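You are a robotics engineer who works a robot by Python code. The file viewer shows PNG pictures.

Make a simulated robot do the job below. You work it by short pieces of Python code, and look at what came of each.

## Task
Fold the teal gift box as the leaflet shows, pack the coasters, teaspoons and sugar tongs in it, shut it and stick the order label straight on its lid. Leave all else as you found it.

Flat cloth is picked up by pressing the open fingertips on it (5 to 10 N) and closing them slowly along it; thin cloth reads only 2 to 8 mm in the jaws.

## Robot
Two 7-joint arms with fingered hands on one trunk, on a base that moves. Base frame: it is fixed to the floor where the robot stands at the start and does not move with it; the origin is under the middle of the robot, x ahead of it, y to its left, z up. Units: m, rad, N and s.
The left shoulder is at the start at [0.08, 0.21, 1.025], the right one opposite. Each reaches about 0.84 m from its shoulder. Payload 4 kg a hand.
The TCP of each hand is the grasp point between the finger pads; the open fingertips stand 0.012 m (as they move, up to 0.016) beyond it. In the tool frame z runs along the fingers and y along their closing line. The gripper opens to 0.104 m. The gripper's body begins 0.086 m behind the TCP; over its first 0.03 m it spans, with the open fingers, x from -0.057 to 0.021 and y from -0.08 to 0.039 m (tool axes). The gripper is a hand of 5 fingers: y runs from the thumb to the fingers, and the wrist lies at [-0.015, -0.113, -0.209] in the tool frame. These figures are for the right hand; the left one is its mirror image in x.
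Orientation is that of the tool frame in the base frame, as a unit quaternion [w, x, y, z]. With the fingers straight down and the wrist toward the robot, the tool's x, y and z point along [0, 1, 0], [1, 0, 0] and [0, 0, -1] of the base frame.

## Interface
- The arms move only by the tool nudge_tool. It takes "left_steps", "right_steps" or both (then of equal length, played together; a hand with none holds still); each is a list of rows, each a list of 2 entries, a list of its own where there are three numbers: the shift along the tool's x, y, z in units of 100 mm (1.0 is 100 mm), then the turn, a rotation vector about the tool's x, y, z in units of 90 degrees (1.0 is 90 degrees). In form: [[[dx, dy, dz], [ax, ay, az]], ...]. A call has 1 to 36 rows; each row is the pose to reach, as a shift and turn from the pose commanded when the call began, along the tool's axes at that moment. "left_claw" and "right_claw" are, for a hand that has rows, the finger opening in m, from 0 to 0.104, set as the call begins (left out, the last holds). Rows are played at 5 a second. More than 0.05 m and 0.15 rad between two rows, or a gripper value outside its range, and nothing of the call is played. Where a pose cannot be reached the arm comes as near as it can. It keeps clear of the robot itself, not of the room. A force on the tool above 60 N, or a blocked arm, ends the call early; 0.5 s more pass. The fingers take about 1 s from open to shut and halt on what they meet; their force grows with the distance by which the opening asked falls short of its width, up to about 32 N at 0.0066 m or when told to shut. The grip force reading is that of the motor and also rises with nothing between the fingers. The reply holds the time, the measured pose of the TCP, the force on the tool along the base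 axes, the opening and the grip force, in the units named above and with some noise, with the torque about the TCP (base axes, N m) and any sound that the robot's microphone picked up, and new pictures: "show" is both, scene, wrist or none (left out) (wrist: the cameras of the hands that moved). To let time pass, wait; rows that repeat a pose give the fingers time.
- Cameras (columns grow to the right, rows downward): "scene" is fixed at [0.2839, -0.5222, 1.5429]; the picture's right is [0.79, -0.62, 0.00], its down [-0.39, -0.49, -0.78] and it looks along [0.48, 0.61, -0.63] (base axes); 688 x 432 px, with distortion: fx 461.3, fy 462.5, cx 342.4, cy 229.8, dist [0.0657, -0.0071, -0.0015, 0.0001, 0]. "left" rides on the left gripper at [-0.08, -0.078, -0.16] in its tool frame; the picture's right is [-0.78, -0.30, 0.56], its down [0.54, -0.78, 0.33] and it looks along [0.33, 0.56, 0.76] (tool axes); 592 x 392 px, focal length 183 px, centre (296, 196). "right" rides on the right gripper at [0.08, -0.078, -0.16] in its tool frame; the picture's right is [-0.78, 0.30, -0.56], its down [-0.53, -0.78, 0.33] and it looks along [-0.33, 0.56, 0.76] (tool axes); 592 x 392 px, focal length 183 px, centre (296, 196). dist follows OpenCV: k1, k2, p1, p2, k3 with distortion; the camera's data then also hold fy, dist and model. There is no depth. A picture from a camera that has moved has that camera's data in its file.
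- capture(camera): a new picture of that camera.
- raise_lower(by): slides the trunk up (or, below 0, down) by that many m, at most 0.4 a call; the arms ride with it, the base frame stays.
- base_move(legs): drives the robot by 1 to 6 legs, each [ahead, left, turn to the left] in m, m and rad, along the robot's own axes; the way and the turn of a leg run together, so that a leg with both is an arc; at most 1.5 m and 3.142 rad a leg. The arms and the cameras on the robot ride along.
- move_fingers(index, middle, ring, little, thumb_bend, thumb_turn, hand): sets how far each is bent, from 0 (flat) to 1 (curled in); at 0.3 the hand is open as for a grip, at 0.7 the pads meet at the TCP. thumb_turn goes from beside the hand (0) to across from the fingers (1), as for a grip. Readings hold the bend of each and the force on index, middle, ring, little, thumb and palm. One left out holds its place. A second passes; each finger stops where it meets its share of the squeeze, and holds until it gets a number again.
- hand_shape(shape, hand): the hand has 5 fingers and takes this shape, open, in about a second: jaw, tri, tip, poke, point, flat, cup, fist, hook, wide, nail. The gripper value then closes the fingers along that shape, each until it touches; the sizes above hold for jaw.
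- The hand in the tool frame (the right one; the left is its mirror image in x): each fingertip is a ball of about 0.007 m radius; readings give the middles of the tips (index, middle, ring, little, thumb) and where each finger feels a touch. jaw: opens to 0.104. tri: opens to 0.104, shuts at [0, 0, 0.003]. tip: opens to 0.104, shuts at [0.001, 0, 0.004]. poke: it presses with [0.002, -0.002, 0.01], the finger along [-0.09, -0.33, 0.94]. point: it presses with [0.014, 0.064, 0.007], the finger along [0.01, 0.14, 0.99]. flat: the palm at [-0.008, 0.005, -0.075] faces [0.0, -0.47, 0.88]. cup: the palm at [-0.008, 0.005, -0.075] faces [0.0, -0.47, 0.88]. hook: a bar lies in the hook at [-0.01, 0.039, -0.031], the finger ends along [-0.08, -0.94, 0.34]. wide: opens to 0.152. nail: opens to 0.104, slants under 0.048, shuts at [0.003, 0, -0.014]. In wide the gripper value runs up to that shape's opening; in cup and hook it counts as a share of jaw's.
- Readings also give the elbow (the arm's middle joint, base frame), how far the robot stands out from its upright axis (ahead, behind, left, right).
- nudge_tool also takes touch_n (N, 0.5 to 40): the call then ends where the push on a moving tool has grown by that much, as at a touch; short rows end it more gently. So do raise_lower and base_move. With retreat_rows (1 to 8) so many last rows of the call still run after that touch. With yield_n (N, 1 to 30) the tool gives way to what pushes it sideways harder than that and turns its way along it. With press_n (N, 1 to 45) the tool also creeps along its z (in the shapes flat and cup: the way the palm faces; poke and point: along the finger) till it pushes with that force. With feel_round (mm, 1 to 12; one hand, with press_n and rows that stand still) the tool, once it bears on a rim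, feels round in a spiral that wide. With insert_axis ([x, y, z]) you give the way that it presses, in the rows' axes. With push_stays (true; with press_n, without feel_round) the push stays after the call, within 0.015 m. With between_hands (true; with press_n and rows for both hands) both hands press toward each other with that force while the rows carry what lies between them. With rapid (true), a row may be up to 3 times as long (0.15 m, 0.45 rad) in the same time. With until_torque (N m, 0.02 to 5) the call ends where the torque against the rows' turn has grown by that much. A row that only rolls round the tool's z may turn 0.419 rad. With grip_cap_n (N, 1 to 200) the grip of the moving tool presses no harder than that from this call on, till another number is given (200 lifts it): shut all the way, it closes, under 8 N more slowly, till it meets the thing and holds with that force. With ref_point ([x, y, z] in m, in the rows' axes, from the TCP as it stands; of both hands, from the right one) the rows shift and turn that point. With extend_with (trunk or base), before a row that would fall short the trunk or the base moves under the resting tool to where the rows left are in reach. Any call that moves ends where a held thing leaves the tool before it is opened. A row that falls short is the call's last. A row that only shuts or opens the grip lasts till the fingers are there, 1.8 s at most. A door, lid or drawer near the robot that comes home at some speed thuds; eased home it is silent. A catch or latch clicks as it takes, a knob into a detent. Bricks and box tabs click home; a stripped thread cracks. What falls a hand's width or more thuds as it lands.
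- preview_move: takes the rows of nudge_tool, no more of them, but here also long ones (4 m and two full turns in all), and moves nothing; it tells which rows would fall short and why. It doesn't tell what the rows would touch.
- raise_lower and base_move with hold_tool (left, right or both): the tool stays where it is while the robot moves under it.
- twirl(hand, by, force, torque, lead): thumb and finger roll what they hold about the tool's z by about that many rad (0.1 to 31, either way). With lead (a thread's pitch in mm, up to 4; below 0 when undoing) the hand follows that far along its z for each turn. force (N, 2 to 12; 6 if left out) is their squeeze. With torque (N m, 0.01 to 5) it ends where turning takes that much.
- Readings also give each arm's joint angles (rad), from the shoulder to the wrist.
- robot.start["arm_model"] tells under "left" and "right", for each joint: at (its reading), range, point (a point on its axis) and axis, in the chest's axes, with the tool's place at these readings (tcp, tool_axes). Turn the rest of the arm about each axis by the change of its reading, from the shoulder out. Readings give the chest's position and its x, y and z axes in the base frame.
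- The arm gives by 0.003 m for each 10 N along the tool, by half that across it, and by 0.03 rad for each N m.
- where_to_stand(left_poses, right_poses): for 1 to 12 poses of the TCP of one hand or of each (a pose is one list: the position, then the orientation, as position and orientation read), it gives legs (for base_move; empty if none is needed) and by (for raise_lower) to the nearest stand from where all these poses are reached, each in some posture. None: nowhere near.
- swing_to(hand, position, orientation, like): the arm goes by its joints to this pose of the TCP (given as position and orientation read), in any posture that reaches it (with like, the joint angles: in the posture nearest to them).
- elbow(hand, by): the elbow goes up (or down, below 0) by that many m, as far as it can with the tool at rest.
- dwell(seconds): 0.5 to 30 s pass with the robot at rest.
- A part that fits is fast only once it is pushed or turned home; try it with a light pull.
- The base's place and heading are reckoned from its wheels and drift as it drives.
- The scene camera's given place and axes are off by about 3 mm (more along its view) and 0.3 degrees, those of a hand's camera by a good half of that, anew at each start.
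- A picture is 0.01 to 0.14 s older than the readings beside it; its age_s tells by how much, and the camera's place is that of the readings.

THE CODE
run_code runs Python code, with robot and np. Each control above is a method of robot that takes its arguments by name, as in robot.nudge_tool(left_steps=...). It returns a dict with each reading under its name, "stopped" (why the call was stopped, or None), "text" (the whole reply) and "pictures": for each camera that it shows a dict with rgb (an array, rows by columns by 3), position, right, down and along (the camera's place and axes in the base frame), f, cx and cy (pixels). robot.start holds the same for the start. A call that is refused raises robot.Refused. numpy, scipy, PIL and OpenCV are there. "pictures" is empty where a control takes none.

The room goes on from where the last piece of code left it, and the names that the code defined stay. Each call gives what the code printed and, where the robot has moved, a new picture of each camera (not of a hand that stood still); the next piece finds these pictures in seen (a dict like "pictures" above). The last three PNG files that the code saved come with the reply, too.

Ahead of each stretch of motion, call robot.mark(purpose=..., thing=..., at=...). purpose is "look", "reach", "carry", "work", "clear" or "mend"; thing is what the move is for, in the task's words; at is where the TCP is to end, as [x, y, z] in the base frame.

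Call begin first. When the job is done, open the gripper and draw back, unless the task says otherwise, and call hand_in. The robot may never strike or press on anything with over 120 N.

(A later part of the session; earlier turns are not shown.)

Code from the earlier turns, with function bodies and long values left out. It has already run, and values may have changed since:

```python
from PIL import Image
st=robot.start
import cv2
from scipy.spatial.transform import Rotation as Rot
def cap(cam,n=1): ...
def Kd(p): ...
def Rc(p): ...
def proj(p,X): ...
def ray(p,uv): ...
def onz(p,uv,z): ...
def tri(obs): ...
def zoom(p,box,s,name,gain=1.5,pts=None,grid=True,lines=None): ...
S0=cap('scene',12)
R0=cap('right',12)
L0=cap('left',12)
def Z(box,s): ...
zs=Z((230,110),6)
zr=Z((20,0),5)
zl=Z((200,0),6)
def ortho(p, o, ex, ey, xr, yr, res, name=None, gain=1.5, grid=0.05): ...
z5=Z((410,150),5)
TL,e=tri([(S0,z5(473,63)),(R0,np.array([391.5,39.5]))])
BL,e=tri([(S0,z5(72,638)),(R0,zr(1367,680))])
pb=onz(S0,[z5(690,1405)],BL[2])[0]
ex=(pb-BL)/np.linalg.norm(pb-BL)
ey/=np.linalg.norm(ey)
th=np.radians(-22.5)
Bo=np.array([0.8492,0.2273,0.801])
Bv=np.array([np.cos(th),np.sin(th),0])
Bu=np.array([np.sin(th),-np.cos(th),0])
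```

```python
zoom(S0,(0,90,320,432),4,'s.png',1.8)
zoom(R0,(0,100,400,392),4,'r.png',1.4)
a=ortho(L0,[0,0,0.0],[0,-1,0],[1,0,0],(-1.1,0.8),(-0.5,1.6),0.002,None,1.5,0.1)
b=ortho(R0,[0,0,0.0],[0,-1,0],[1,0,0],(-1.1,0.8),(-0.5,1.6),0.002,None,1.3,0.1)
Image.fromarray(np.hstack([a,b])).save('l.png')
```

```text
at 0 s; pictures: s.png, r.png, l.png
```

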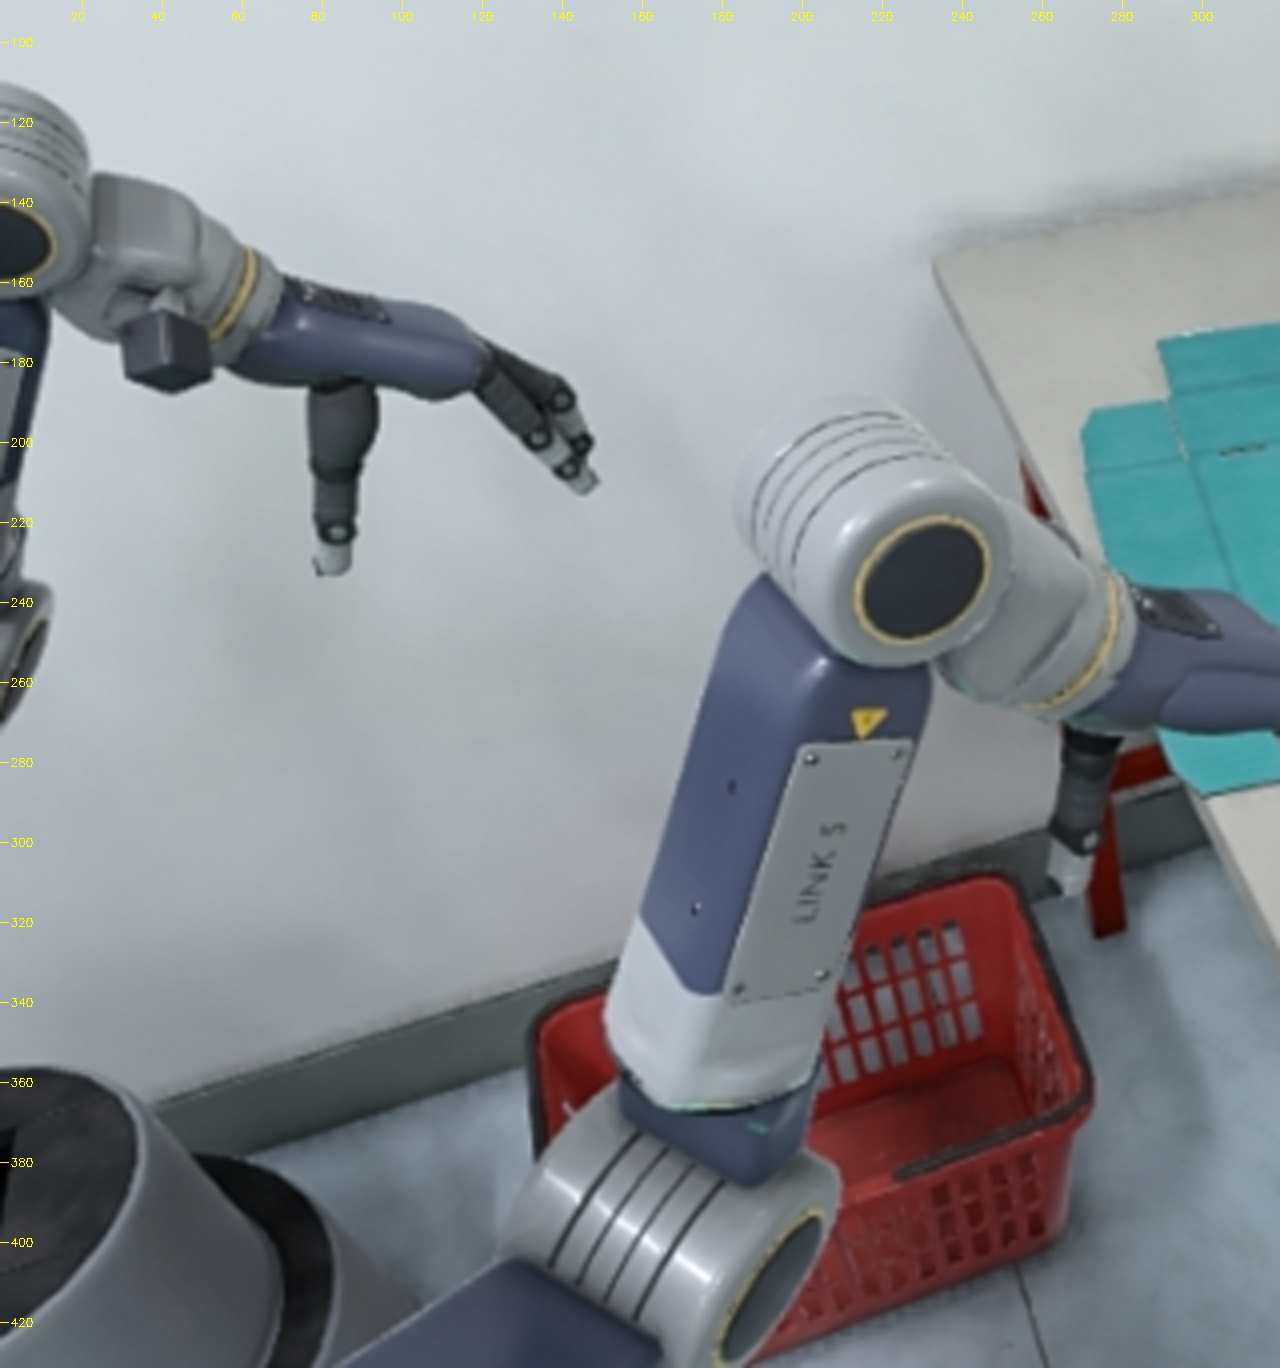

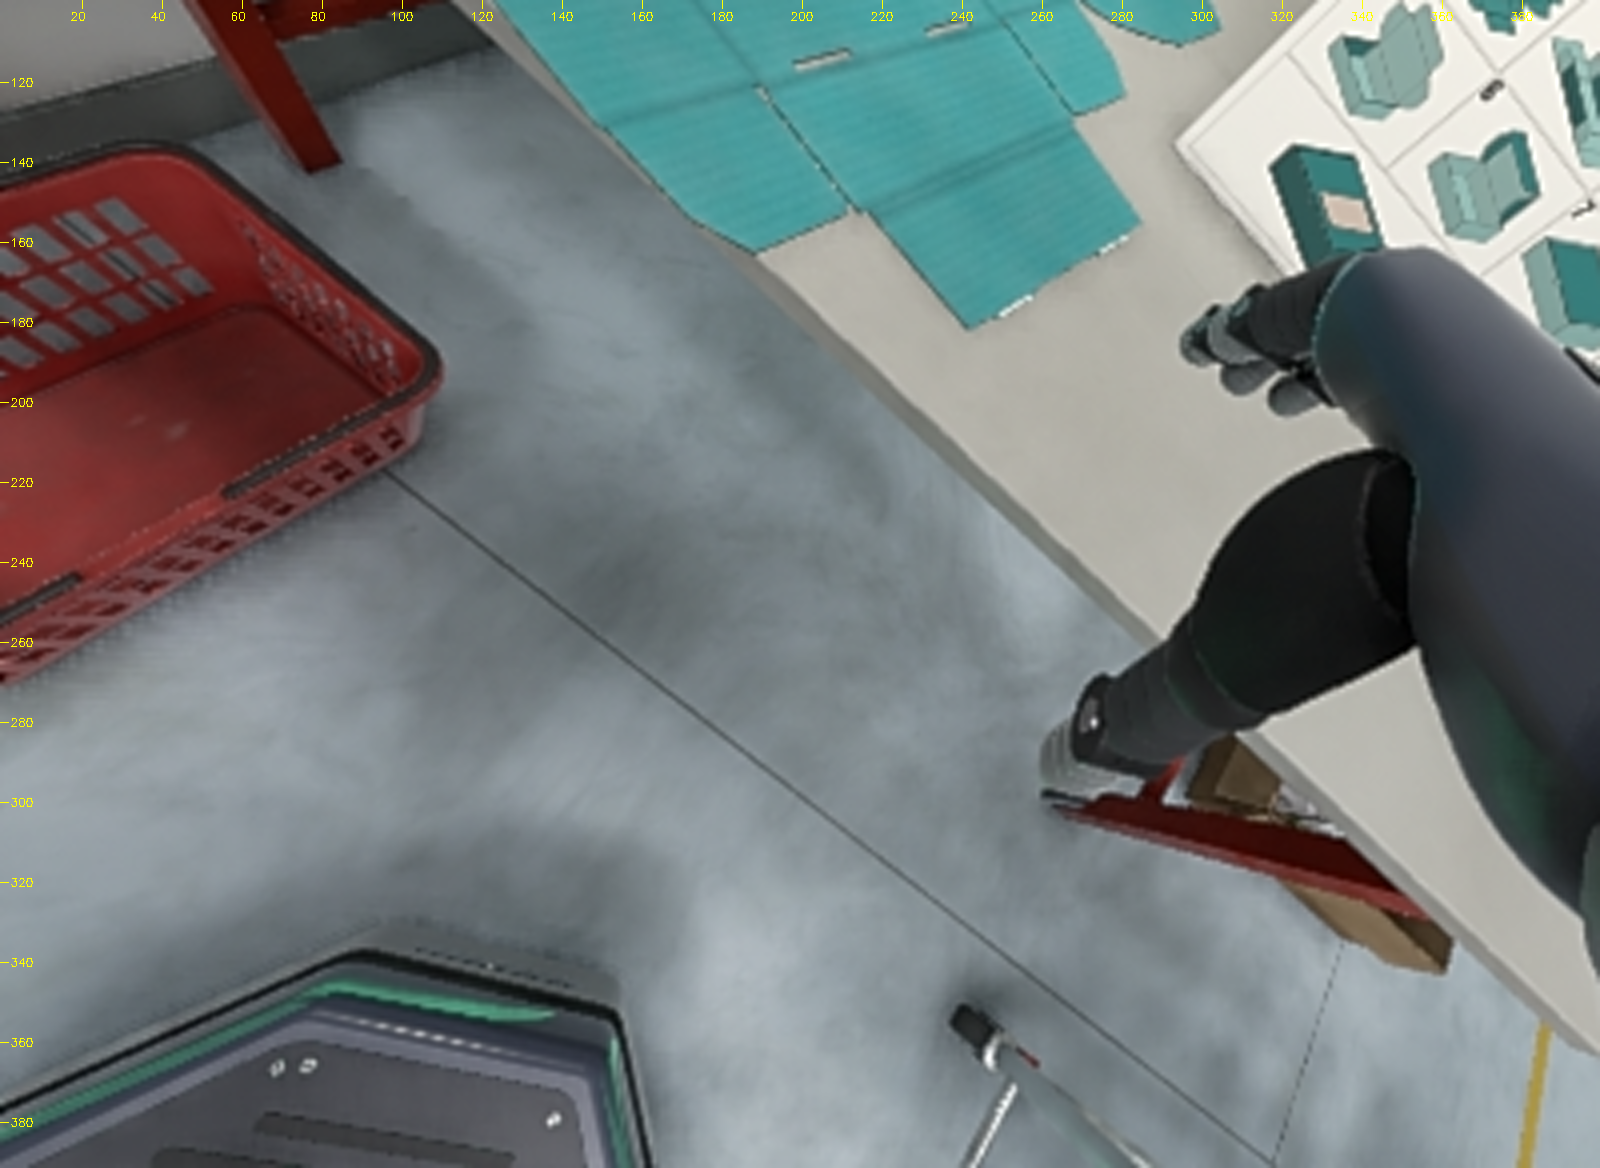

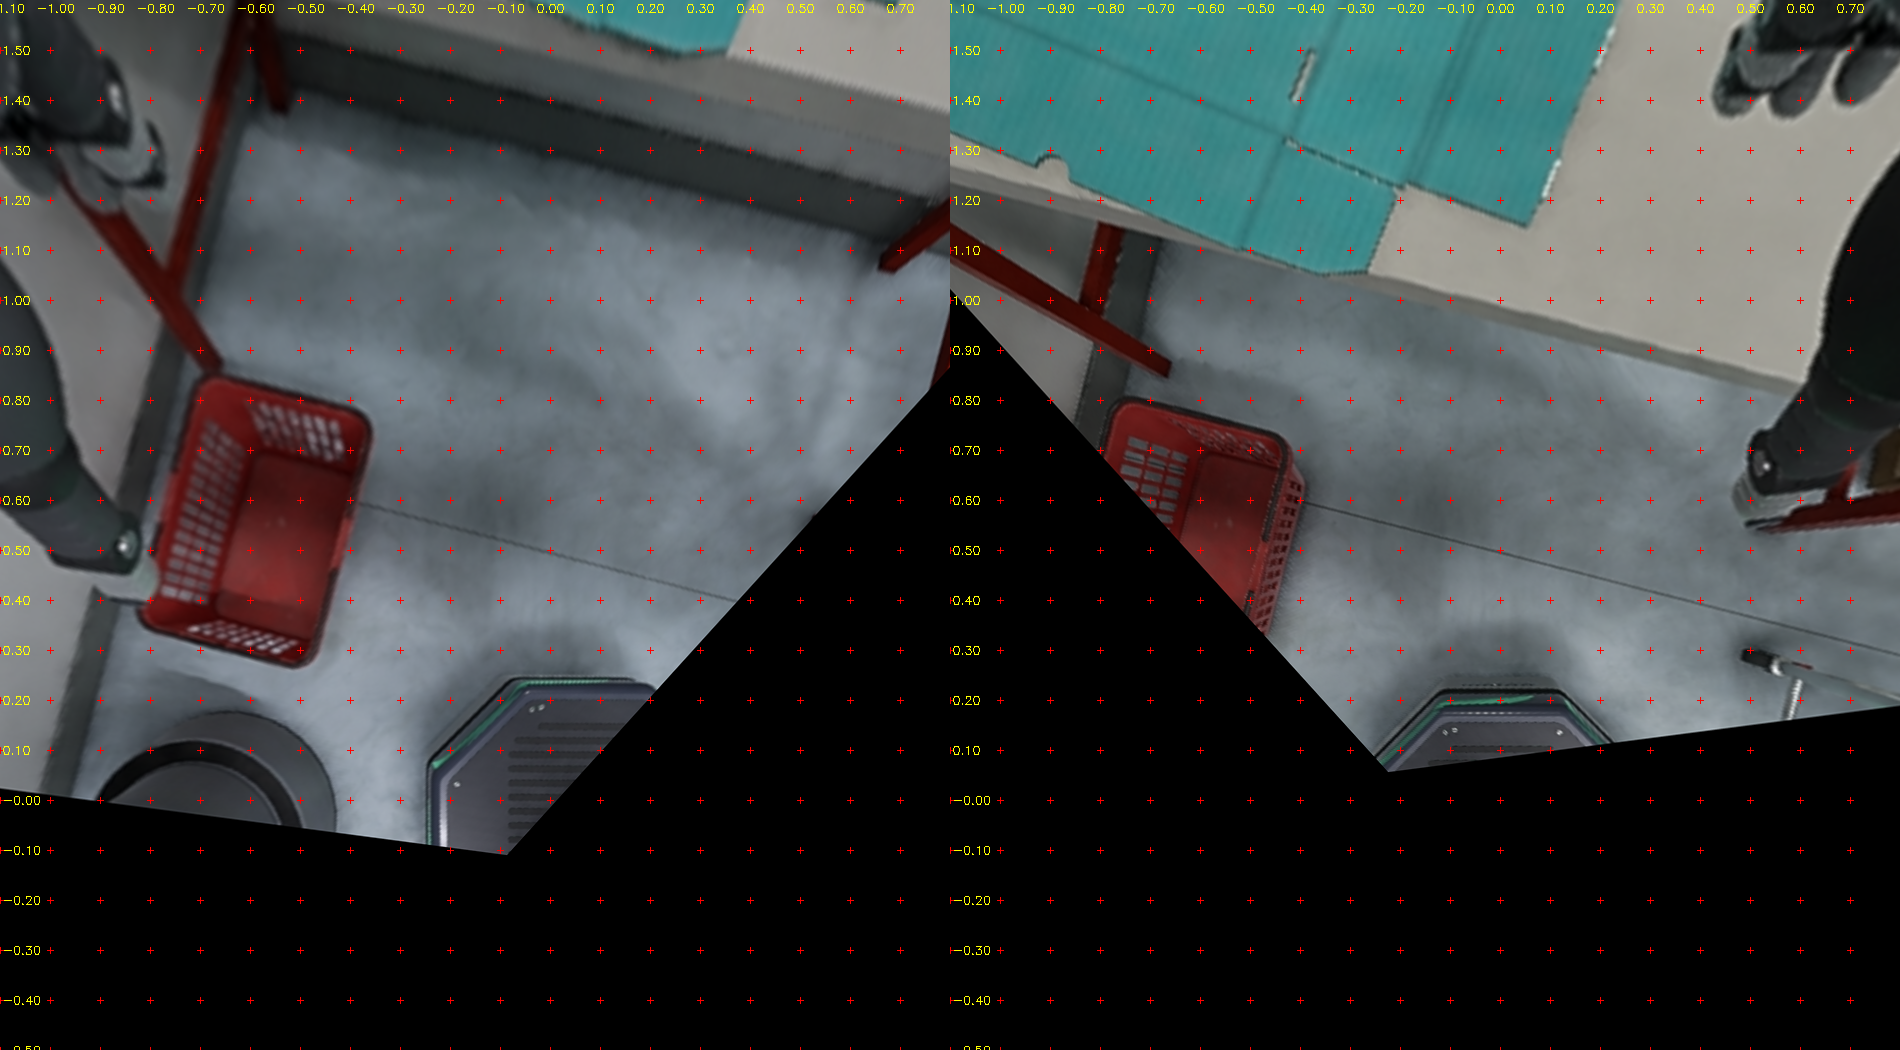

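```python
def q2R(q): return Rot.from_quat([q[1],q[2],q[3],q[0]]).as_matrix()
def R2q(R): x,y,z,w=Rot.from_matrix(R).as_quat(); return [w,x,y,z]
RL=q2R(st['left_orientation']);pL=np.array(st['left_position']);RR=q2R(st['right_orientation']);pR=np.array(st['right_position'])
ortho(S0,pL-0.005*RL[:,0],RL[:,1],-RL[:,2],(-0.22,0.12),(-0.04,0.3),0.0003,'s.png',1.9,0.02)
ortho(R0,pR+0.006*RR[:,0],RR[:,1],-RR[:,2],(-0.1,0.1),(-0.03,0.14),0.0002,'r.png',1.9,0.01)
ortho(L0,pL-0.006*RL[:,0],RL[:,1],-RL[:,2],(-0.1,0.1),(-0.03,0.14),0.0002,'l.png',2.2,0.01)
```

```text
at 0 s; pictures: s.png, r.png, l.png
```

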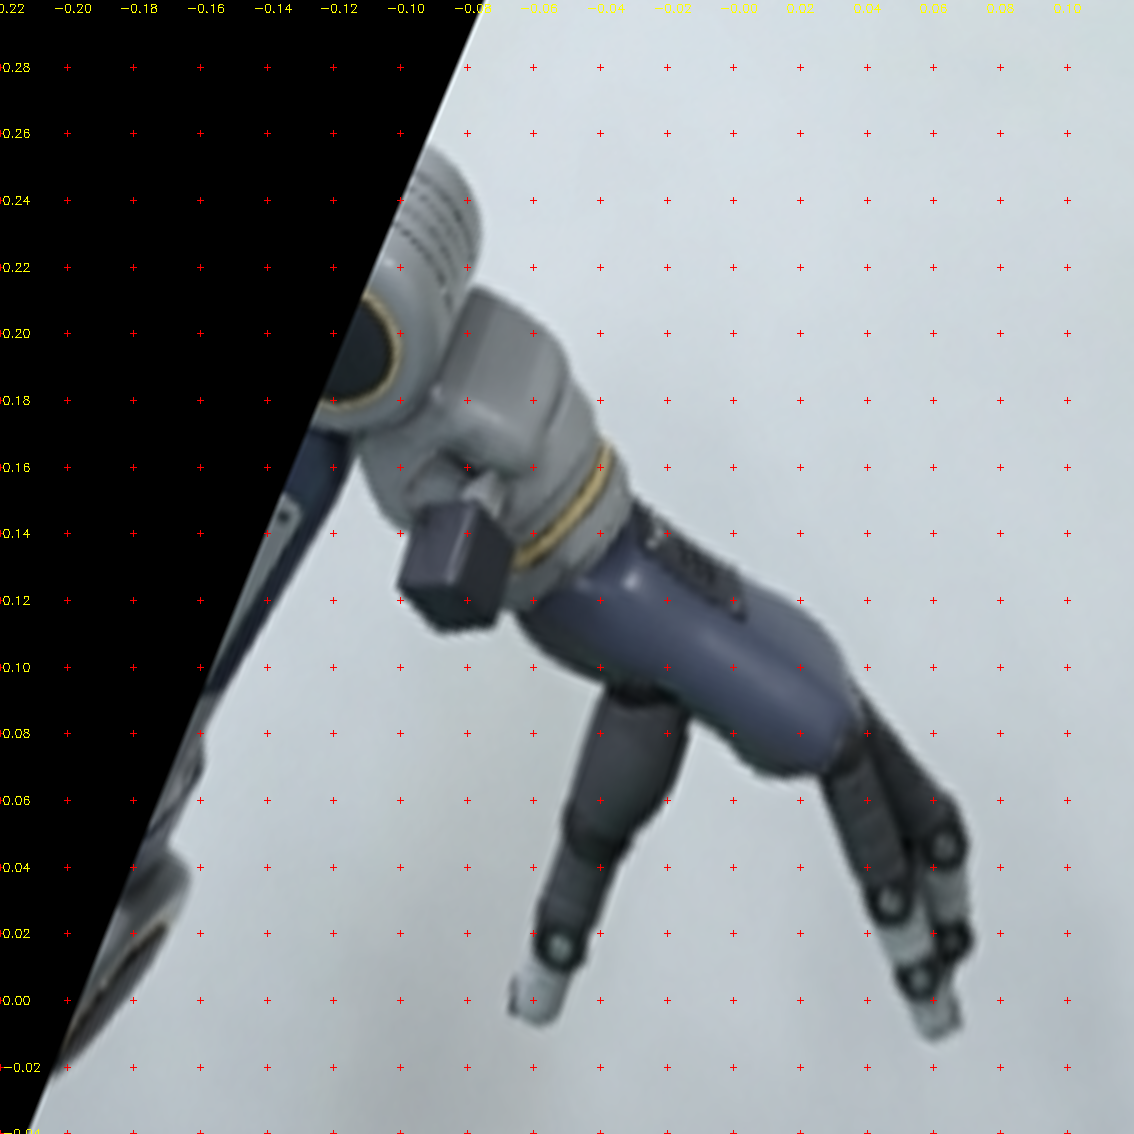

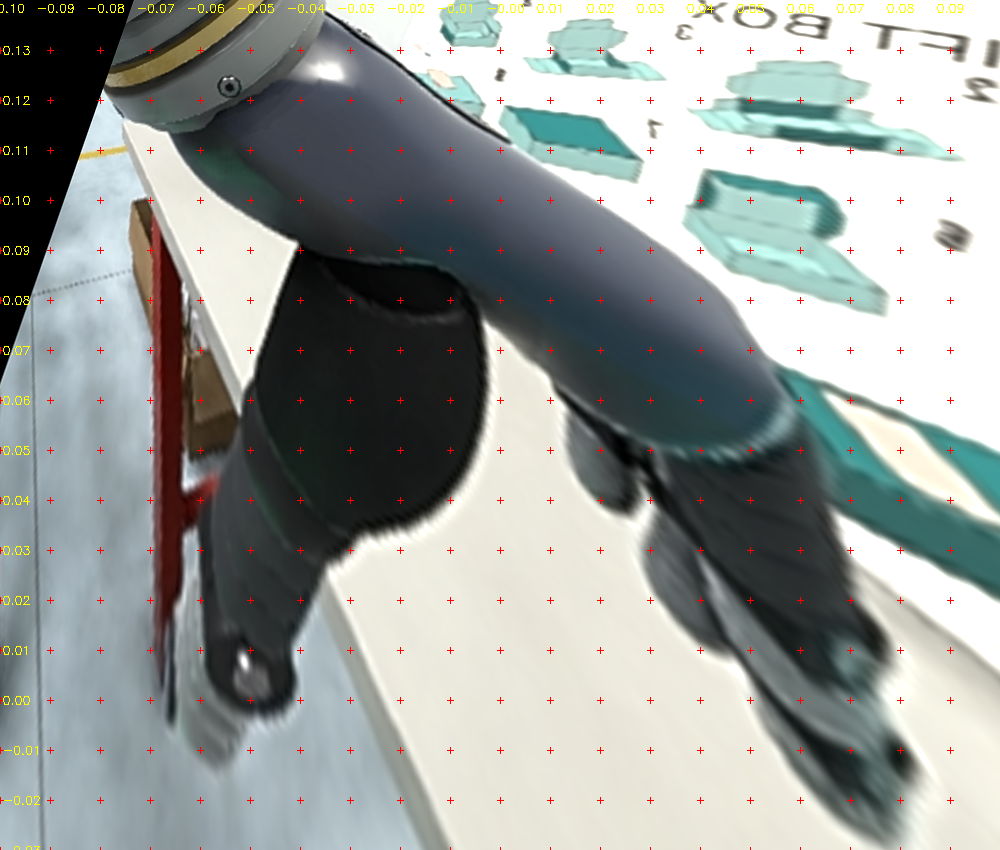

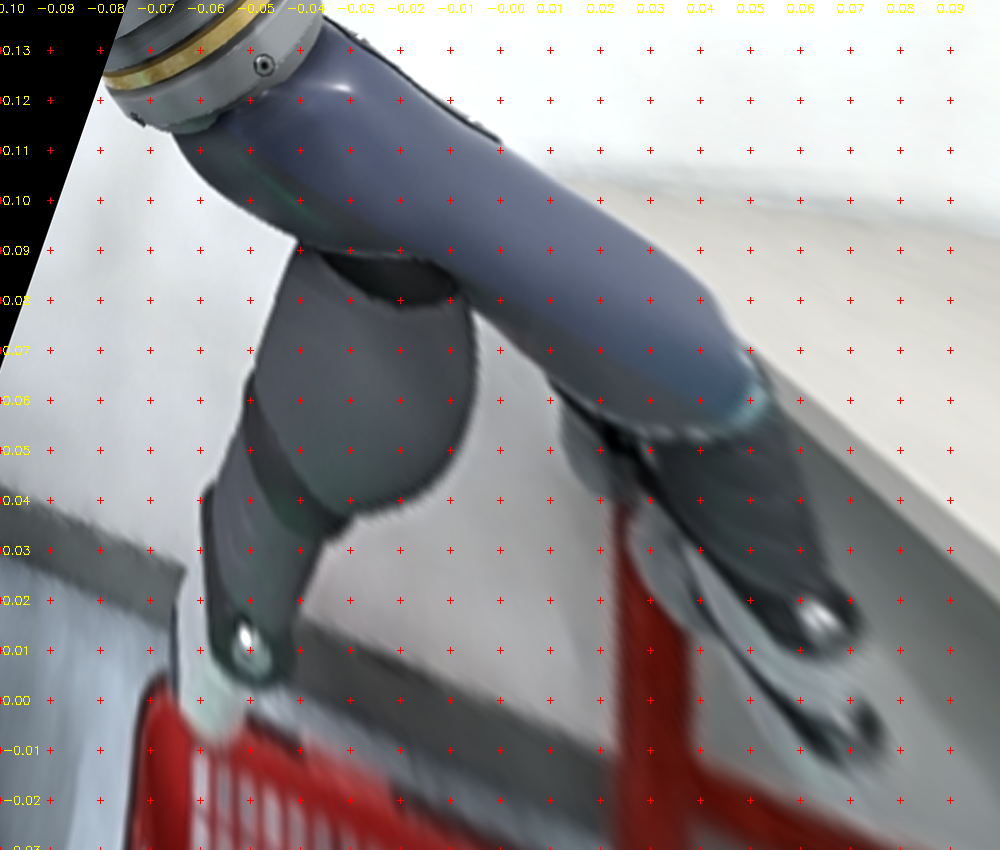

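```python
# table edge fit from the three start views
def edge_pts(p,uvs): return onz(p,uvs,0.80)
E=np.vstack([edge_pts(S0,[zs(22,275),zs(145,527),zs(440,1100),zs(530,1255)]),edge_pts(R0,[zr(0,58),zr(250,265),zr(850,820),zr(1035,995)]),edge_pts(L0,[zl(318,958),zl(1224,430),zl(1555,240)])])
print(E)
k=np.polyfit(E[:,1],E[:,0],1);print(k,np.degrees(np.arctan(k[0])),E[:,0]-np.polyval(k,E[:,1]))
AM=st['arm_model']
def fk(side,q):
    m=AM[side]; R=np.eye(3); t=np.zeros(3); pts=[];axs=[]
    for i in range(7):
        a=R@np.array(m['axis'][i]); p=R@np.array(m['point'][i])+t
        a=a/np.linalg.norm(a); pts.append(p); axs.append(a)
        Ri=Rot.from_rotvec(a*(q[i]-m['at'][i])).as_matrix()
        R=Ri@R; t=Ri@(t-p)+p
    T=np.array(m['tool_axes']).T
    return R@np.array(m['tcp'])+t, R@T, np.array(pts), np.array(axs)
for s in ['left','right']:
    p,R,pts,ax=fk(s,st[s+'_joint angles']); print(p+st['chest position'],st[s+'_position'],R)
    print(np.linalg.norm(np.diff(pts,axis=0),axis=1))
p,R,pts,ax=fk('left',np.zeros(7));print(p,R,pts,ax)
```

```text
[[0.8131 0.7139 0.8   ]
 [0.7476 0.47   0.8   ]
 [0.6497 0.0835 0.8   ]
 [0.6331 0.0042 0.8   ]
 [0.7185 0.3948 0.8   ]
 [0.707  0.324  0.8   ]
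 [0.6519 0.097  0.8   ]
 [0.6299 0.0109 0.8   ]
 [0.7561 0.5157 0.8   ]
 [0.6496 0.0994 0.8   ]
 [0.6261 0.0118 0.8   ]]
[0.2544 0.6263] 14.274950792176277 [ 0.0052  0.0017  0.0022  0.0058 -0.0082 -0.0018  0.001   0.0008 -0.0014 -0.002  -0.0032]
[0.3833 0.36   0.9647] [0.3861, 0.3629, 0.962] [[-0.0004  1.      0.0043]
 [ 1.      0.0004  0.0035]
 [ 0.0035  0.0043 -1.    ]]
[0.07   0.09   0.2109 0.098  0.204  0.07  ]
[ 0.5534 -0.0554  0.981 ] [0.5559, -0.0525, 0.9794] [[ 0.0022  1.      0.0018]
 [ 1.     -0.0022  0.0019]
 [ 0.0019  0.0018 -1.    ]]
[0.07   0.09   0.211  0.0981 0.204  0.07  ]
[ 0.0442  0.1947 -0.8348] [[-0.      0.8001 -0.5999]
 [ 1.      0.0009  0.0012]
 [ 0.0015 -0.5999 -0.8001]] [[ 0.0773  0.2084  0.0706]
 [ 0.0775  0.2085  0.0006]
 [ 0.0777  0.2086 -0.0894]
 [ 0.0582  0.2089 -0.2994]
 [ 0.0784  0.209  -0.3953]
 [ 0.0789  0.2093 -0.5993]
 [ 0.0792  0.2095 -0.6693]] [[-0.0024 -0.0015  1.    ]
 [ 0.     -1.     -0.0015]
 [-0.0024 -0.0014  1.    ]
 [-0.     -1.     -0.0015]
 [-0.0024 -0.0016  1.    ]
 [-0.     -1.     -0.0016]
 [-0.0024 -0.0016  1.    ]]
at 0 s; pictures: none, as the robot has not moved
```

```python
from scipy.optimize import least_squares
def Rx(d): return Rot.from_euler('x',d,degrees=True).as_matrix()
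def Ry(d): return Rot.from_euler('y',d,degrees=True).as_matrix()
def Rz(d): return Rot.from_euler('z',d,degrees=True).as_matrix()
A=lambda *a:np.array(a,float)
RW=Rz(-14.4)   # W -> base
def toW(p): return np.array(p,float)@RW
def toB(p): return np.array(p,float)@RW.T
RD=np.array([[0,1,0],[1,0,0],[0,0,-1.]])
def ori(yaw=0,pitch=0,roll=0):
    # W orientation: fingers down, yawed (deg, left +), pitch + swings the fingers forward/up, roll about the heading
    return Rz(yaw)@Rx(roll)@Ry(-pitch)@RD
def camW(p):
    q=dict(p)
    for k in ['position','right','down','along']: q[k]=toW(p[k])
    return q
# ---- hand model (right hand, tool frame)
MCP=np.array([[0.008,0.031,-0.070],[-0.011,0.033,-0.074],[-0.029,0.031,-0.075],[-0.046,0.026,-0.078]])
TO=np.array([[0.006,0.059,0.003],[-0.011,0.059,0.004],[-0.028,0.06,0],[-0.043,0.057,-0.019]])
FLn=np.linalg.norm(TO-MCP,axis=1)
def finger(i,b):
    m=MCP[i];L=FLn[i];d=lambda a:A(0,np.sin(np.radians(a)),np.cos(np.radians(a)))
    a=np.interp(b,[0,.3,.7,1],[62,21,-18,-22]); c=np.interp(b,[.7,1],[0,95])
    p1=m+0.52*L*d(a);p2=p1+0.3*L*d(a-c);p3=p2+0.18*L*d(a-1.6*c)
    return [m,p1,p2,p3]
def thumb(b,t=1):
    m=A(0.0,-0.03,-0.095); tip=np.array([np.interp(b,[0,.3,.7,1],v) for v in ([0,0,0,-0.005],[-0.085,-0.059,-0.008,0.012],[-0.012,0.002,0.003,-0.03])])
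    if t<1: tip=t*tip+(1-t)*A(0.045,0.03,-0.045)
    return [m,m+(tip-m)*0.45,m+(tip-m)*0.85,tip]
def hand_caps(side,bend=(.3,.3,.3,.3,.3,1),tips=None):
    C=[]
    for i in range(4):
        f=finger(i,bend[i])
        if tips is not None:
            t=np.array(tips[i],float)*(A(-1,1,1) if side=='left' else 1); e=t-f[3]; f=[f[0],f[1]+e*.3,f[2]+e*.75,t]
        C+=[('f%d'%i,f[0],f[1],0.009),('f%d'%i,f[1],f[2],0.008),('f%d'%i,f[2],f[3],0.007)]
        C.append(('palm',MCP[i]+A(0,-0.004,-0.004),A(-0.015+(MCP[i][0]+0.019)*0.55,-0.04,-0.118),0.0145))
    f=thumb(bend[4],bend[5])
    if tips is not None:
        t=np.array(tips[4],float)*(A(-1,1,1) if side=='left' else 1); e=t-f[3]; f=[f[0],f[1]+e*.4,f[2]+e*.8,t]
    C+=[('th',f[0],f[1],0.015),('th',f[1],f[2],0.009),('th',f[2],f[3],0.0075)]
    C+=[('flange',A(-0.015,-0.062,-0.142),A(-0.015,-0.08,-0.165),0.036),('wrist',A(-0.04,-0.113,-0.209),A(0.01,-0.113,-0.209),0.048),('cam',A(0.08,-0.08,-0.163),A(0.085,-0.088,-0.175),0.021)]
    if side=='left': C=[(n,a*A(-1,1,1),b*A(-1,1,1),r) for n,a,b,r in C]
    return C
def mir(side,v): return np.array(v,float)*(A(-1,1,1) if side=='left' else 1)
# ---- box model (local: x away from robot, y left)
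D0=dict(f=0,b=0,lid=0,tuck=0,efl=0,efr=0,ebl=0,ebr=0,dl=0,dr=0,ol=0,sl=0,il=0,orr=0,sr=0,ir=0)
def H(R=np.eye(3),t=(0,0,0)):
    T=np.eye(4);T[:3,:3]=R;T[:3,3]=t;return T
def child(T,pos,head,ang): return T@H(Rz(head),(pos[0],pos[1],0))@H(Ry(-ang))
def rect(l,w): return [(0,-w),(l,-w),(l,w),(0,w)]
def box_frames(pose,**kw):
    a=dict(D0);a.update(kw)
    T=pose if np.shape(pose)==(4,4) else H(Rz(pose[2]),(pose[0],pose[1],ZT+0.001))
    P={'floor':(T,[(-.079,-.123),(.079,-.123),(.079,.123),(-.079,.123)])}
    Tf=child(T,(-.079,0),180,a['f']);P['f']=(Tf,rect(.072,.1205))
    Tb=child(T,(.079,0),0,a['b']);P['b']=(Tb,rect(.074,.1205))
    ear=lambda s:[(0,s*.003),(.075,s*.003),(.075,s*.055),(.05,s*.067),(0,s*.069)]
    P['efl']=(child(Tf,(0,-.1205),-90,a['efl']),ear(1));P['efr']=(child(Tf,(0,.1205),90,a['efr']),ear(-1))
    P['ebl']=(child(Tb,(0,.1205),90,a['ebl']),ear(-1));P['ebr']=(child(Tb,(0,-.1205),-90,a['ebr']),ear(1))
    Tl=child(Tb,(.074,0),0,a['lid']);P['lid']=(Tl,rect(.156,.112))
    dust=lambda s:[(0,s*.002),(.022,s*.012),(.042,s*.03),(.065,s*.068),(.065,s*.125),(0,s*.148)]
    P['dl']=(child(Tl,(0,.112),90,a['dl']),dust(-1));P['dr']=(child(Tl,(0,-.112),-90,a['dr']),dust(1))
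    P['tuck']=(child(Tl,(.156,0),0,a['tuck']),[(0,-.108),(.05,-.106),(.066,-.092),(.066,.092),(.05,.106),(0,.108)])
    for s,o,sp,i in [(1,'ol','sl','il'),(-1,'orr','sr','ir')]:
        To=child(T,(0,s*.123),s*90,a[o]);P[o]=(To,rect(.072,.079))
        Ts=child(To,(.072,0),0,a[sp]);P[sp]=(Ts,rect(.008,.076))
        P[i]=(child(Ts,(.008,0),0,a[i]),rect(.071,.075))
    return P
ZT=0.80
def box_polys(pose,**kw): return {k:np.array([T[:3,:3]@A(x,y,0)+T[:3,3] for x,y in pl]) for k,(T,pl) in box_frames(pose,**kw).items()}
def ik(side,p,R,stand,q0,wq=0.002):
    # stand=(x,y,heading deg,chest z) in W
    Rs=Rz(stand[2]); pc=Rs.T@(p-A(stand[0],stand[1],stand[3])); Rc_=Rs.T@R
    rg=np.array(AM[side]['range']); q0=np.clip(q0,rg[:,0]+.021,rg[:,1]-.021)
    def res(q):
        pp,RR,_,_=fk(side,q); return np.r_[pp-pc,0.3*Rot.from_matrix(RR@Rc_.T).as_rotvec(),wq*(q-q0)]
    r=least_squares(res,q0,bounds=(rg[:,0]+.02,rg[:,1]-.02),xtol=1e-6,ftol=1e-7)
    pts=fk(side,r.x)[2]@Rs.T+A(stand[0],stand[1],stand[3])
    return r.x,np.linalg.norm(r.fun[:6]),pts
BoW=toW(Bo);print(BoW)
IT=finger(0,0)[3];print('flat index tip',IT)
def bytip(side,tip,R,t=None): return np.array(tip,float)-R@mir(side,IT if t is None else t),R
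qL=A(0.5,0.6,-0.6,1.5,0.3,-1.0,0);qR=qL*A(1,1,1,1,1,1,1)
for stand in [(0.28,0.2,0,1.25),(0.24,0.2,0,1.3),(0.22,0.2,0,1.2)]:
    print(stand)
    for n,s,(p,R) in [('drag0','right',(A(0.75,0.42,0.81),ori(32))),('drag1','right',(A(0.63,0.37,0.81),ori(40))),
      ('lid0','left',bytip('left',(0.86,0.53,0.812),ori(-70,0))),('lid1','left',bytip('left',(0.66,0.48,0.95),ori(-70,20))),
      ('front0','left',bytip('left',(0.51,0.45,0.77),ori(-45,0))),('earb','left',bytip('left',(0.74,0.56,0.84),ori(-80,-15))),
      ('side0','left',bytip('left',(0.59,0.565,0.76),ori(-35,-10))),('pinch','left',(A(0.645,0.5,0.83),ori(-90,0))),('hold','right',(A(0.645,0.3,0.81),ori(80,0)))]:
        q,e,pts=ik(s,p,R,stand,qL); print(' ',n,round(e,4),np.round(q,2),'elbow',np.round(pts[3],2),'wrist',np.round(pts[5],2))
```

```text
[0.766  0.4313 0.801 ]
flat index tip [ 0.008   0.1001 -0.0333]
(0.28, 0.2, 0, 1.25)
  drag0 0.0 [-0.53  0.75 -0.76  0.89  0.11 -0.97  0.67] elbow [0.53 0.08 1.02] wrist [0.66 0.35 1.02]
  drag1 0.0 [-0.29  0.39 -0.96  1.44 -0.03 -1.13  0.61] elbow [0.46 0.   0.97] wrist [0.55 0.29 1.02]
  lid0 0.0149 [ 0.64  1.1  -0.17  0.05  0.79 -1.37 -2.04] elbow [0.56 0.56 1.1 ] wrist [0.79 0.73 0.99]
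  lid1 0.0001 [ 1.36  0.49 -0.63  1.31  1.29 -1.99 -1.67] elbow [0.37 0.54 0.98] wrist [0.59 0.73 1.04]
  front0 0.0001 [ 0.82 -0.29  0.49  1.68  0.69 -1.76 -2.08] elbow [0.3  0.33 0.97] wrist [0.38 0.62 0.95]
  earb 0.0001 [ 0.96  0.82 -0.62  0.89  0.81 -1.73 -1.86] elbow [0.47 0.59 1.04] wrist [0.73 0.72 1.07]
  side0 0.0001 [ 1.22  0.05  0.01  1.52  0.45 -1.69 -1.81] elbow [0.36 0.4  0.95] wrist [0.46 0.69 0.97]
  pinch 0.0 [ 1.07  0.37 -0.63  1.45  0.86 -1.97 -1.81] elbow [0.39 0.5  0.97] wrist [0.66 0.61 1.04]
  hold 0.0 [ 0.16  0.37 -1.02  1.49  0.66 -1.13 -0.59] elbow [ 0.45 -0.04  0.97] wrist [0.64 0.19 1.02]
(0.24, 0.2, 0, 1.3)
  drag0 0.0001 [-0.62  0.85 -0.69  0.51  0.16 -0.7   0.6 ] elbow [0.5  0.1  1.09] wrist [0.66 0.35 1.02]
  drag1 0.0 [-0.32  0.44 -0.9   1.21  0.01 -0.92  0.56] elbow [0.43 0.01 1.02] wrist [0.55 0.29 1.02]
  lid0 0.0563 [ 0.59  1.04 -0.17  0.05  0.81 -1.22 -2.06] elbow [0.52 0.55 1.13] wrist [0.76 0.7  1.02]
  lid1 0.0 [ 1.07  0.51 -0.34  1.06  1.11 -1.91 -1.83] elbow [0.38 0.53 1.03] wrist [0.59 0.73 1.04]
  front0 0.0001 [ 0.88 -0.21  0.32  1.48  0.65 -1.59 -2.08] elbow [0.27 0.34 1.01] wrist [0.38 0.62 0.95]
  earb 0.0001 [ 0.77  0.93 -0.5   0.49  0.76 -1.52 -1.98] elbow [0.48 0.58 1.11] wrist [0.73 0.72 1.07]
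  side0 0.0001 [ 1.22  0.1  -0.12  1.3   0.48 -1.49 -1.77] elbow [0.32 0.42 1.  ] wrist [0.46 0.69 0.97]
  pinch 0.0 [ 0.95  0.46 -0.64  1.18  0.88 -1.77 -1.87] elbow [0.38 0.51 1.02] wrist [0.66 0.61 1.04]
  hold 0.0 [ 0.06  0.44 -0.93  1.21  0.78 -0.98 -0.74] elbow [ 0.43 -0.03  1.02] wrist [0.64 0.19 1.02]
(0.22, 0.2, 0, 1.2)
  drag0 0.0 [-0.52  0.92 -0.7   0.76  0.23 -0.98  0.52] elbow [0.5  0.09 1.01] wrist [0.66 0.35 1.02]
  drag1 0.0 [-0.28  0.56 -0.87  1.41  0.14 -1.2   0.49] elbow [0.45 0.02 0.94] wrist [0.55 0.29 1.02]
  lid0 0.0361 [ 0.58  1.2  -0.17  0.05  0.8  -1.37 -1.94] elbow [0.52 0.56 1.07] wrist [0.77 0.71 1.  ]
  lid1 0.0 [ 1.08  0.63 -0.4   1.23  1.29 -1.99 -1.53] elbow [0.37 0.56 0.95] wrist [0.59 0.73 1.04]
  front0 0.0001 [ 0.91 -0.2   0.26  1.81  0.67 -1.83 -1.84] elbow [0.25 0.34 0.91] wrist [0.38 0.62 0.95]
  earb 0.0001 [ 0.79  1.03 -0.52  0.66  0.81 -1.73 -1.84] elbow [0.47 0.59 1.03] wrist [0.73 0.72 1.07]
  side0 0.0 [ 1.22  0.16 -0.19  1.58  0.51 -1.75 -1.56] elbow [0.3  0.44 0.9 ] wrist [0.46 0.69 0.97]
  pinch 0.0 [ 0.92  0.6  -0.63  1.33  1.02 -1.95 -1.64] elbow [0.38 0.54 0.94] wrist [0.66 0.61 1.04]
  hold 0.0 [ 0.06  0.58 -0.89  1.39  0.8  -1.22 -0.59] elbow [ 0.45 -0.04  0.94] wrist [0.64 0.19 1.02]
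at 0 s; pictures: none, as the robot has not moved
```

```python
from scipy.interpolate import PchipInterpolator
from scipy.spatial.transform import Slerp
last=dict(st)
OFF=np.zeros(3); OFFR=np.eye(3)   # true W = OFFR @ reckoned W + OFF
def upd(r):
    global last
    if 'left_position' in r: last=r
    return r
def pose(side,r=None):
    r=r or last
    return OFFR@toW(r[side+'_position'])+OFF, OFFR@RW.T@q2R(r[side+'_orientation'])
def tips(side,r=None):
    r=r or last; p,R=pose(side,r); return np.array(r[side+'_fingertips'])@R.T+p
def hcam(cam,n=6):
    p=camW(cap(cam,n))
    if cam!='scene':
        p['position']=OFFR@p['position']+OFF
        for k in ['right','down','along']: p[k]=OFFR@p[k]
    return p
def mark(purpose,thing,p): robot.mark(purpose=purpose,thing=thing,at=[float(x) for x in toB(OFFR.T@(np.array(p)-OFF))])
def rep(r=None,sides=('left','right')):
    r=r or last
    print('t',r['time'],'stopped:',r['stopped'],[ (k,r[k]) for k in r if 'sound' in k or 'hear' in k])
    for s in sides:
        p,R=pose(s,r); print(s,'p',p,'F',np.round(toW(r[s+'_ft_force']),1),'ff',r[s+'_finger forces'],'bend',r[s+'_bend'],'w',r[s+'_grip_width'],'q',np.round(r[s+'_joint angles'],2))
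    ex=[l for l in r['text'].split('\n') if not l.startswith(('left_','right_','time','trunk travel','robot x','stands out','chest'))]
    if ex: print(ex)
S0w,R0w,L0w=camW(S0),camW(R0),camW(L0)
mark('reach','teal gift box blank',(0.39,0.36,1.24))
r=upd(robot.raise_lower(by=0.275)); rep()
d=toB((0.20,0.17,0)); thb=-np.radians(14.4)-0.003
al=Rz(-np.degrees(thb)/2)@d/np.sinc(thb/2/np.pi)
mark('reach','teal gift box blank',(0.586,0.533,1.237))
r=upd(robot.base_move(legs=[[float(al[0]),float(al[1]),float(thb)]])); rep()
print(r['robot x, y, heading'],toW(r['chest position']),r['stands out'])
```

```text
t 4.0 stopped: None []
left p [0.284  0.4464 1.2354] F [ 0.5 -1.1  0. ] ff [0.1, 0.0, 0.0, 0.1, 0.1, 0.1] bend [0.3, 0.3, 0.3, 0.3, 0.3, 0.97] w 0.1036 q [ 1.27  1.26 -0.56  1.99  1.28 -2.02  0.33]
right p [0.5515 0.0882 1.2537] F [-1.1 -0.2 -0.3] ff [0.0, 0.0, 0.1, 0.0, 0.0, 0.0] bend [0.3, 0.3, 0.3, 0.3, 0.3, 0.97] w 0.1036 q [-0.55  1.27  0.24  1.46 -0.52 -2.02  0.  ]
t 6.5 stopped: None []
left p [0.5869 0.5355 1.2371] F [-0.5 -0.9 -0.5] ff [0.0, 0.0, 0.0, 0.0, 0.0, 0.1] bend [0.3, 0.3, 0.3, 0.3, 0.3, 0.97] w 0.1036 q [ 1.27  1.26 -0.56  1.99  1.28 -2.02  0.33]
right p [0.758  0.123  1.2539] F [ 0.  -0.5 -0.1] ff [0.1, 0.0, 0.0, 0.0, 0.0, 0.0] bend [0.3, 0.3, 0.3, 0.3, 0.3, 0.97] w 0.1036 q [-0.55  1.27  0.24  1.46 -0.52 -2.02  0.  ]
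[0.2399, 0.1221, -0.248] [0.2048 0.1761 1.298 ] [0.633, 0.27, 0.554, 0.296]
at 6 s; pictures: scene, right, left
```

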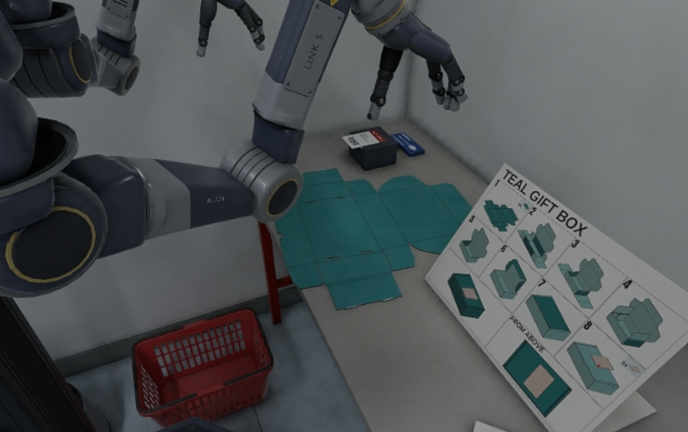

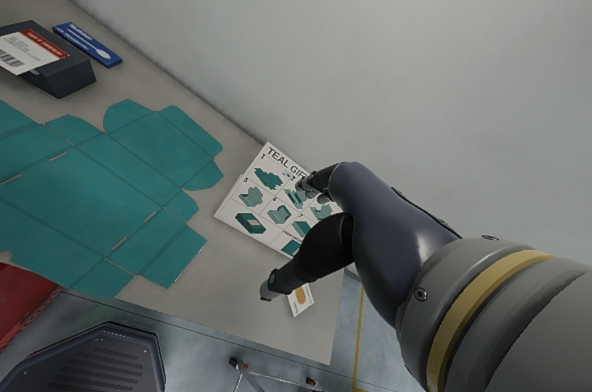

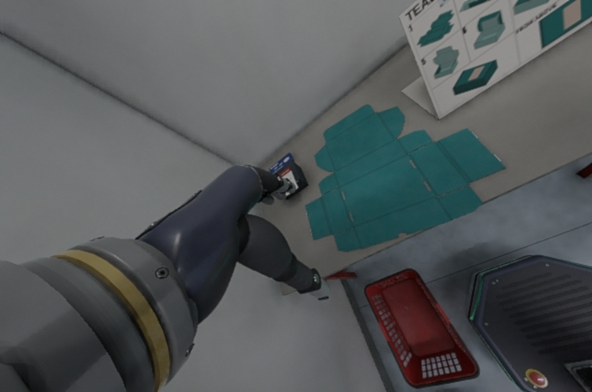

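```python
S1,R1,L1=hcam('scene',8),hcam('right',10),hcam('left',10)
def polylines(polys,closed=True):
    out=[]
    for v in (polys.values() if isinstance(polys,dict) else polys):
        v=np.vstack([v,v[:1]]) if closed else np.array(v)
        out.append(np.vstack([np.linspace(v[i],v[i+1],5) for i in range(len(v)-1)]))
    return out
def over(p,box,s,name,polys=None,caps=None,gain=1.5,pts=None):
    L=[]
    if polys is not None:
        for l in polylines(polys):
            if ((l-p['position'])@p['along']).min()>0.02: L.append(proj(p,l))
    if caps is not None:
        for n,a,b,r in caps:
            if min((a-p['position'])@p['along'],(b-p['position'])@p['along'])>0.03: L.append(proj(p,[a,b]))
    zoom(p,box,s,name,gain,lines=L,pts=None if pts is None else proj(p,pts))
BP=(0.766,0.4313,-8.1)
over(R1,(0,0,380,392),4,'r.png',box_polys(BP),gain=1.6)
over(L1,(250,50,550,300),5,'l.png',box_polys(BP),gain=1.8)
over(S1,(230,110,490,320),5,'s.png',box_polys(BP),gain=1.8)
```

```text
at 6 s; pictures: r.png, l.png, s.png
```

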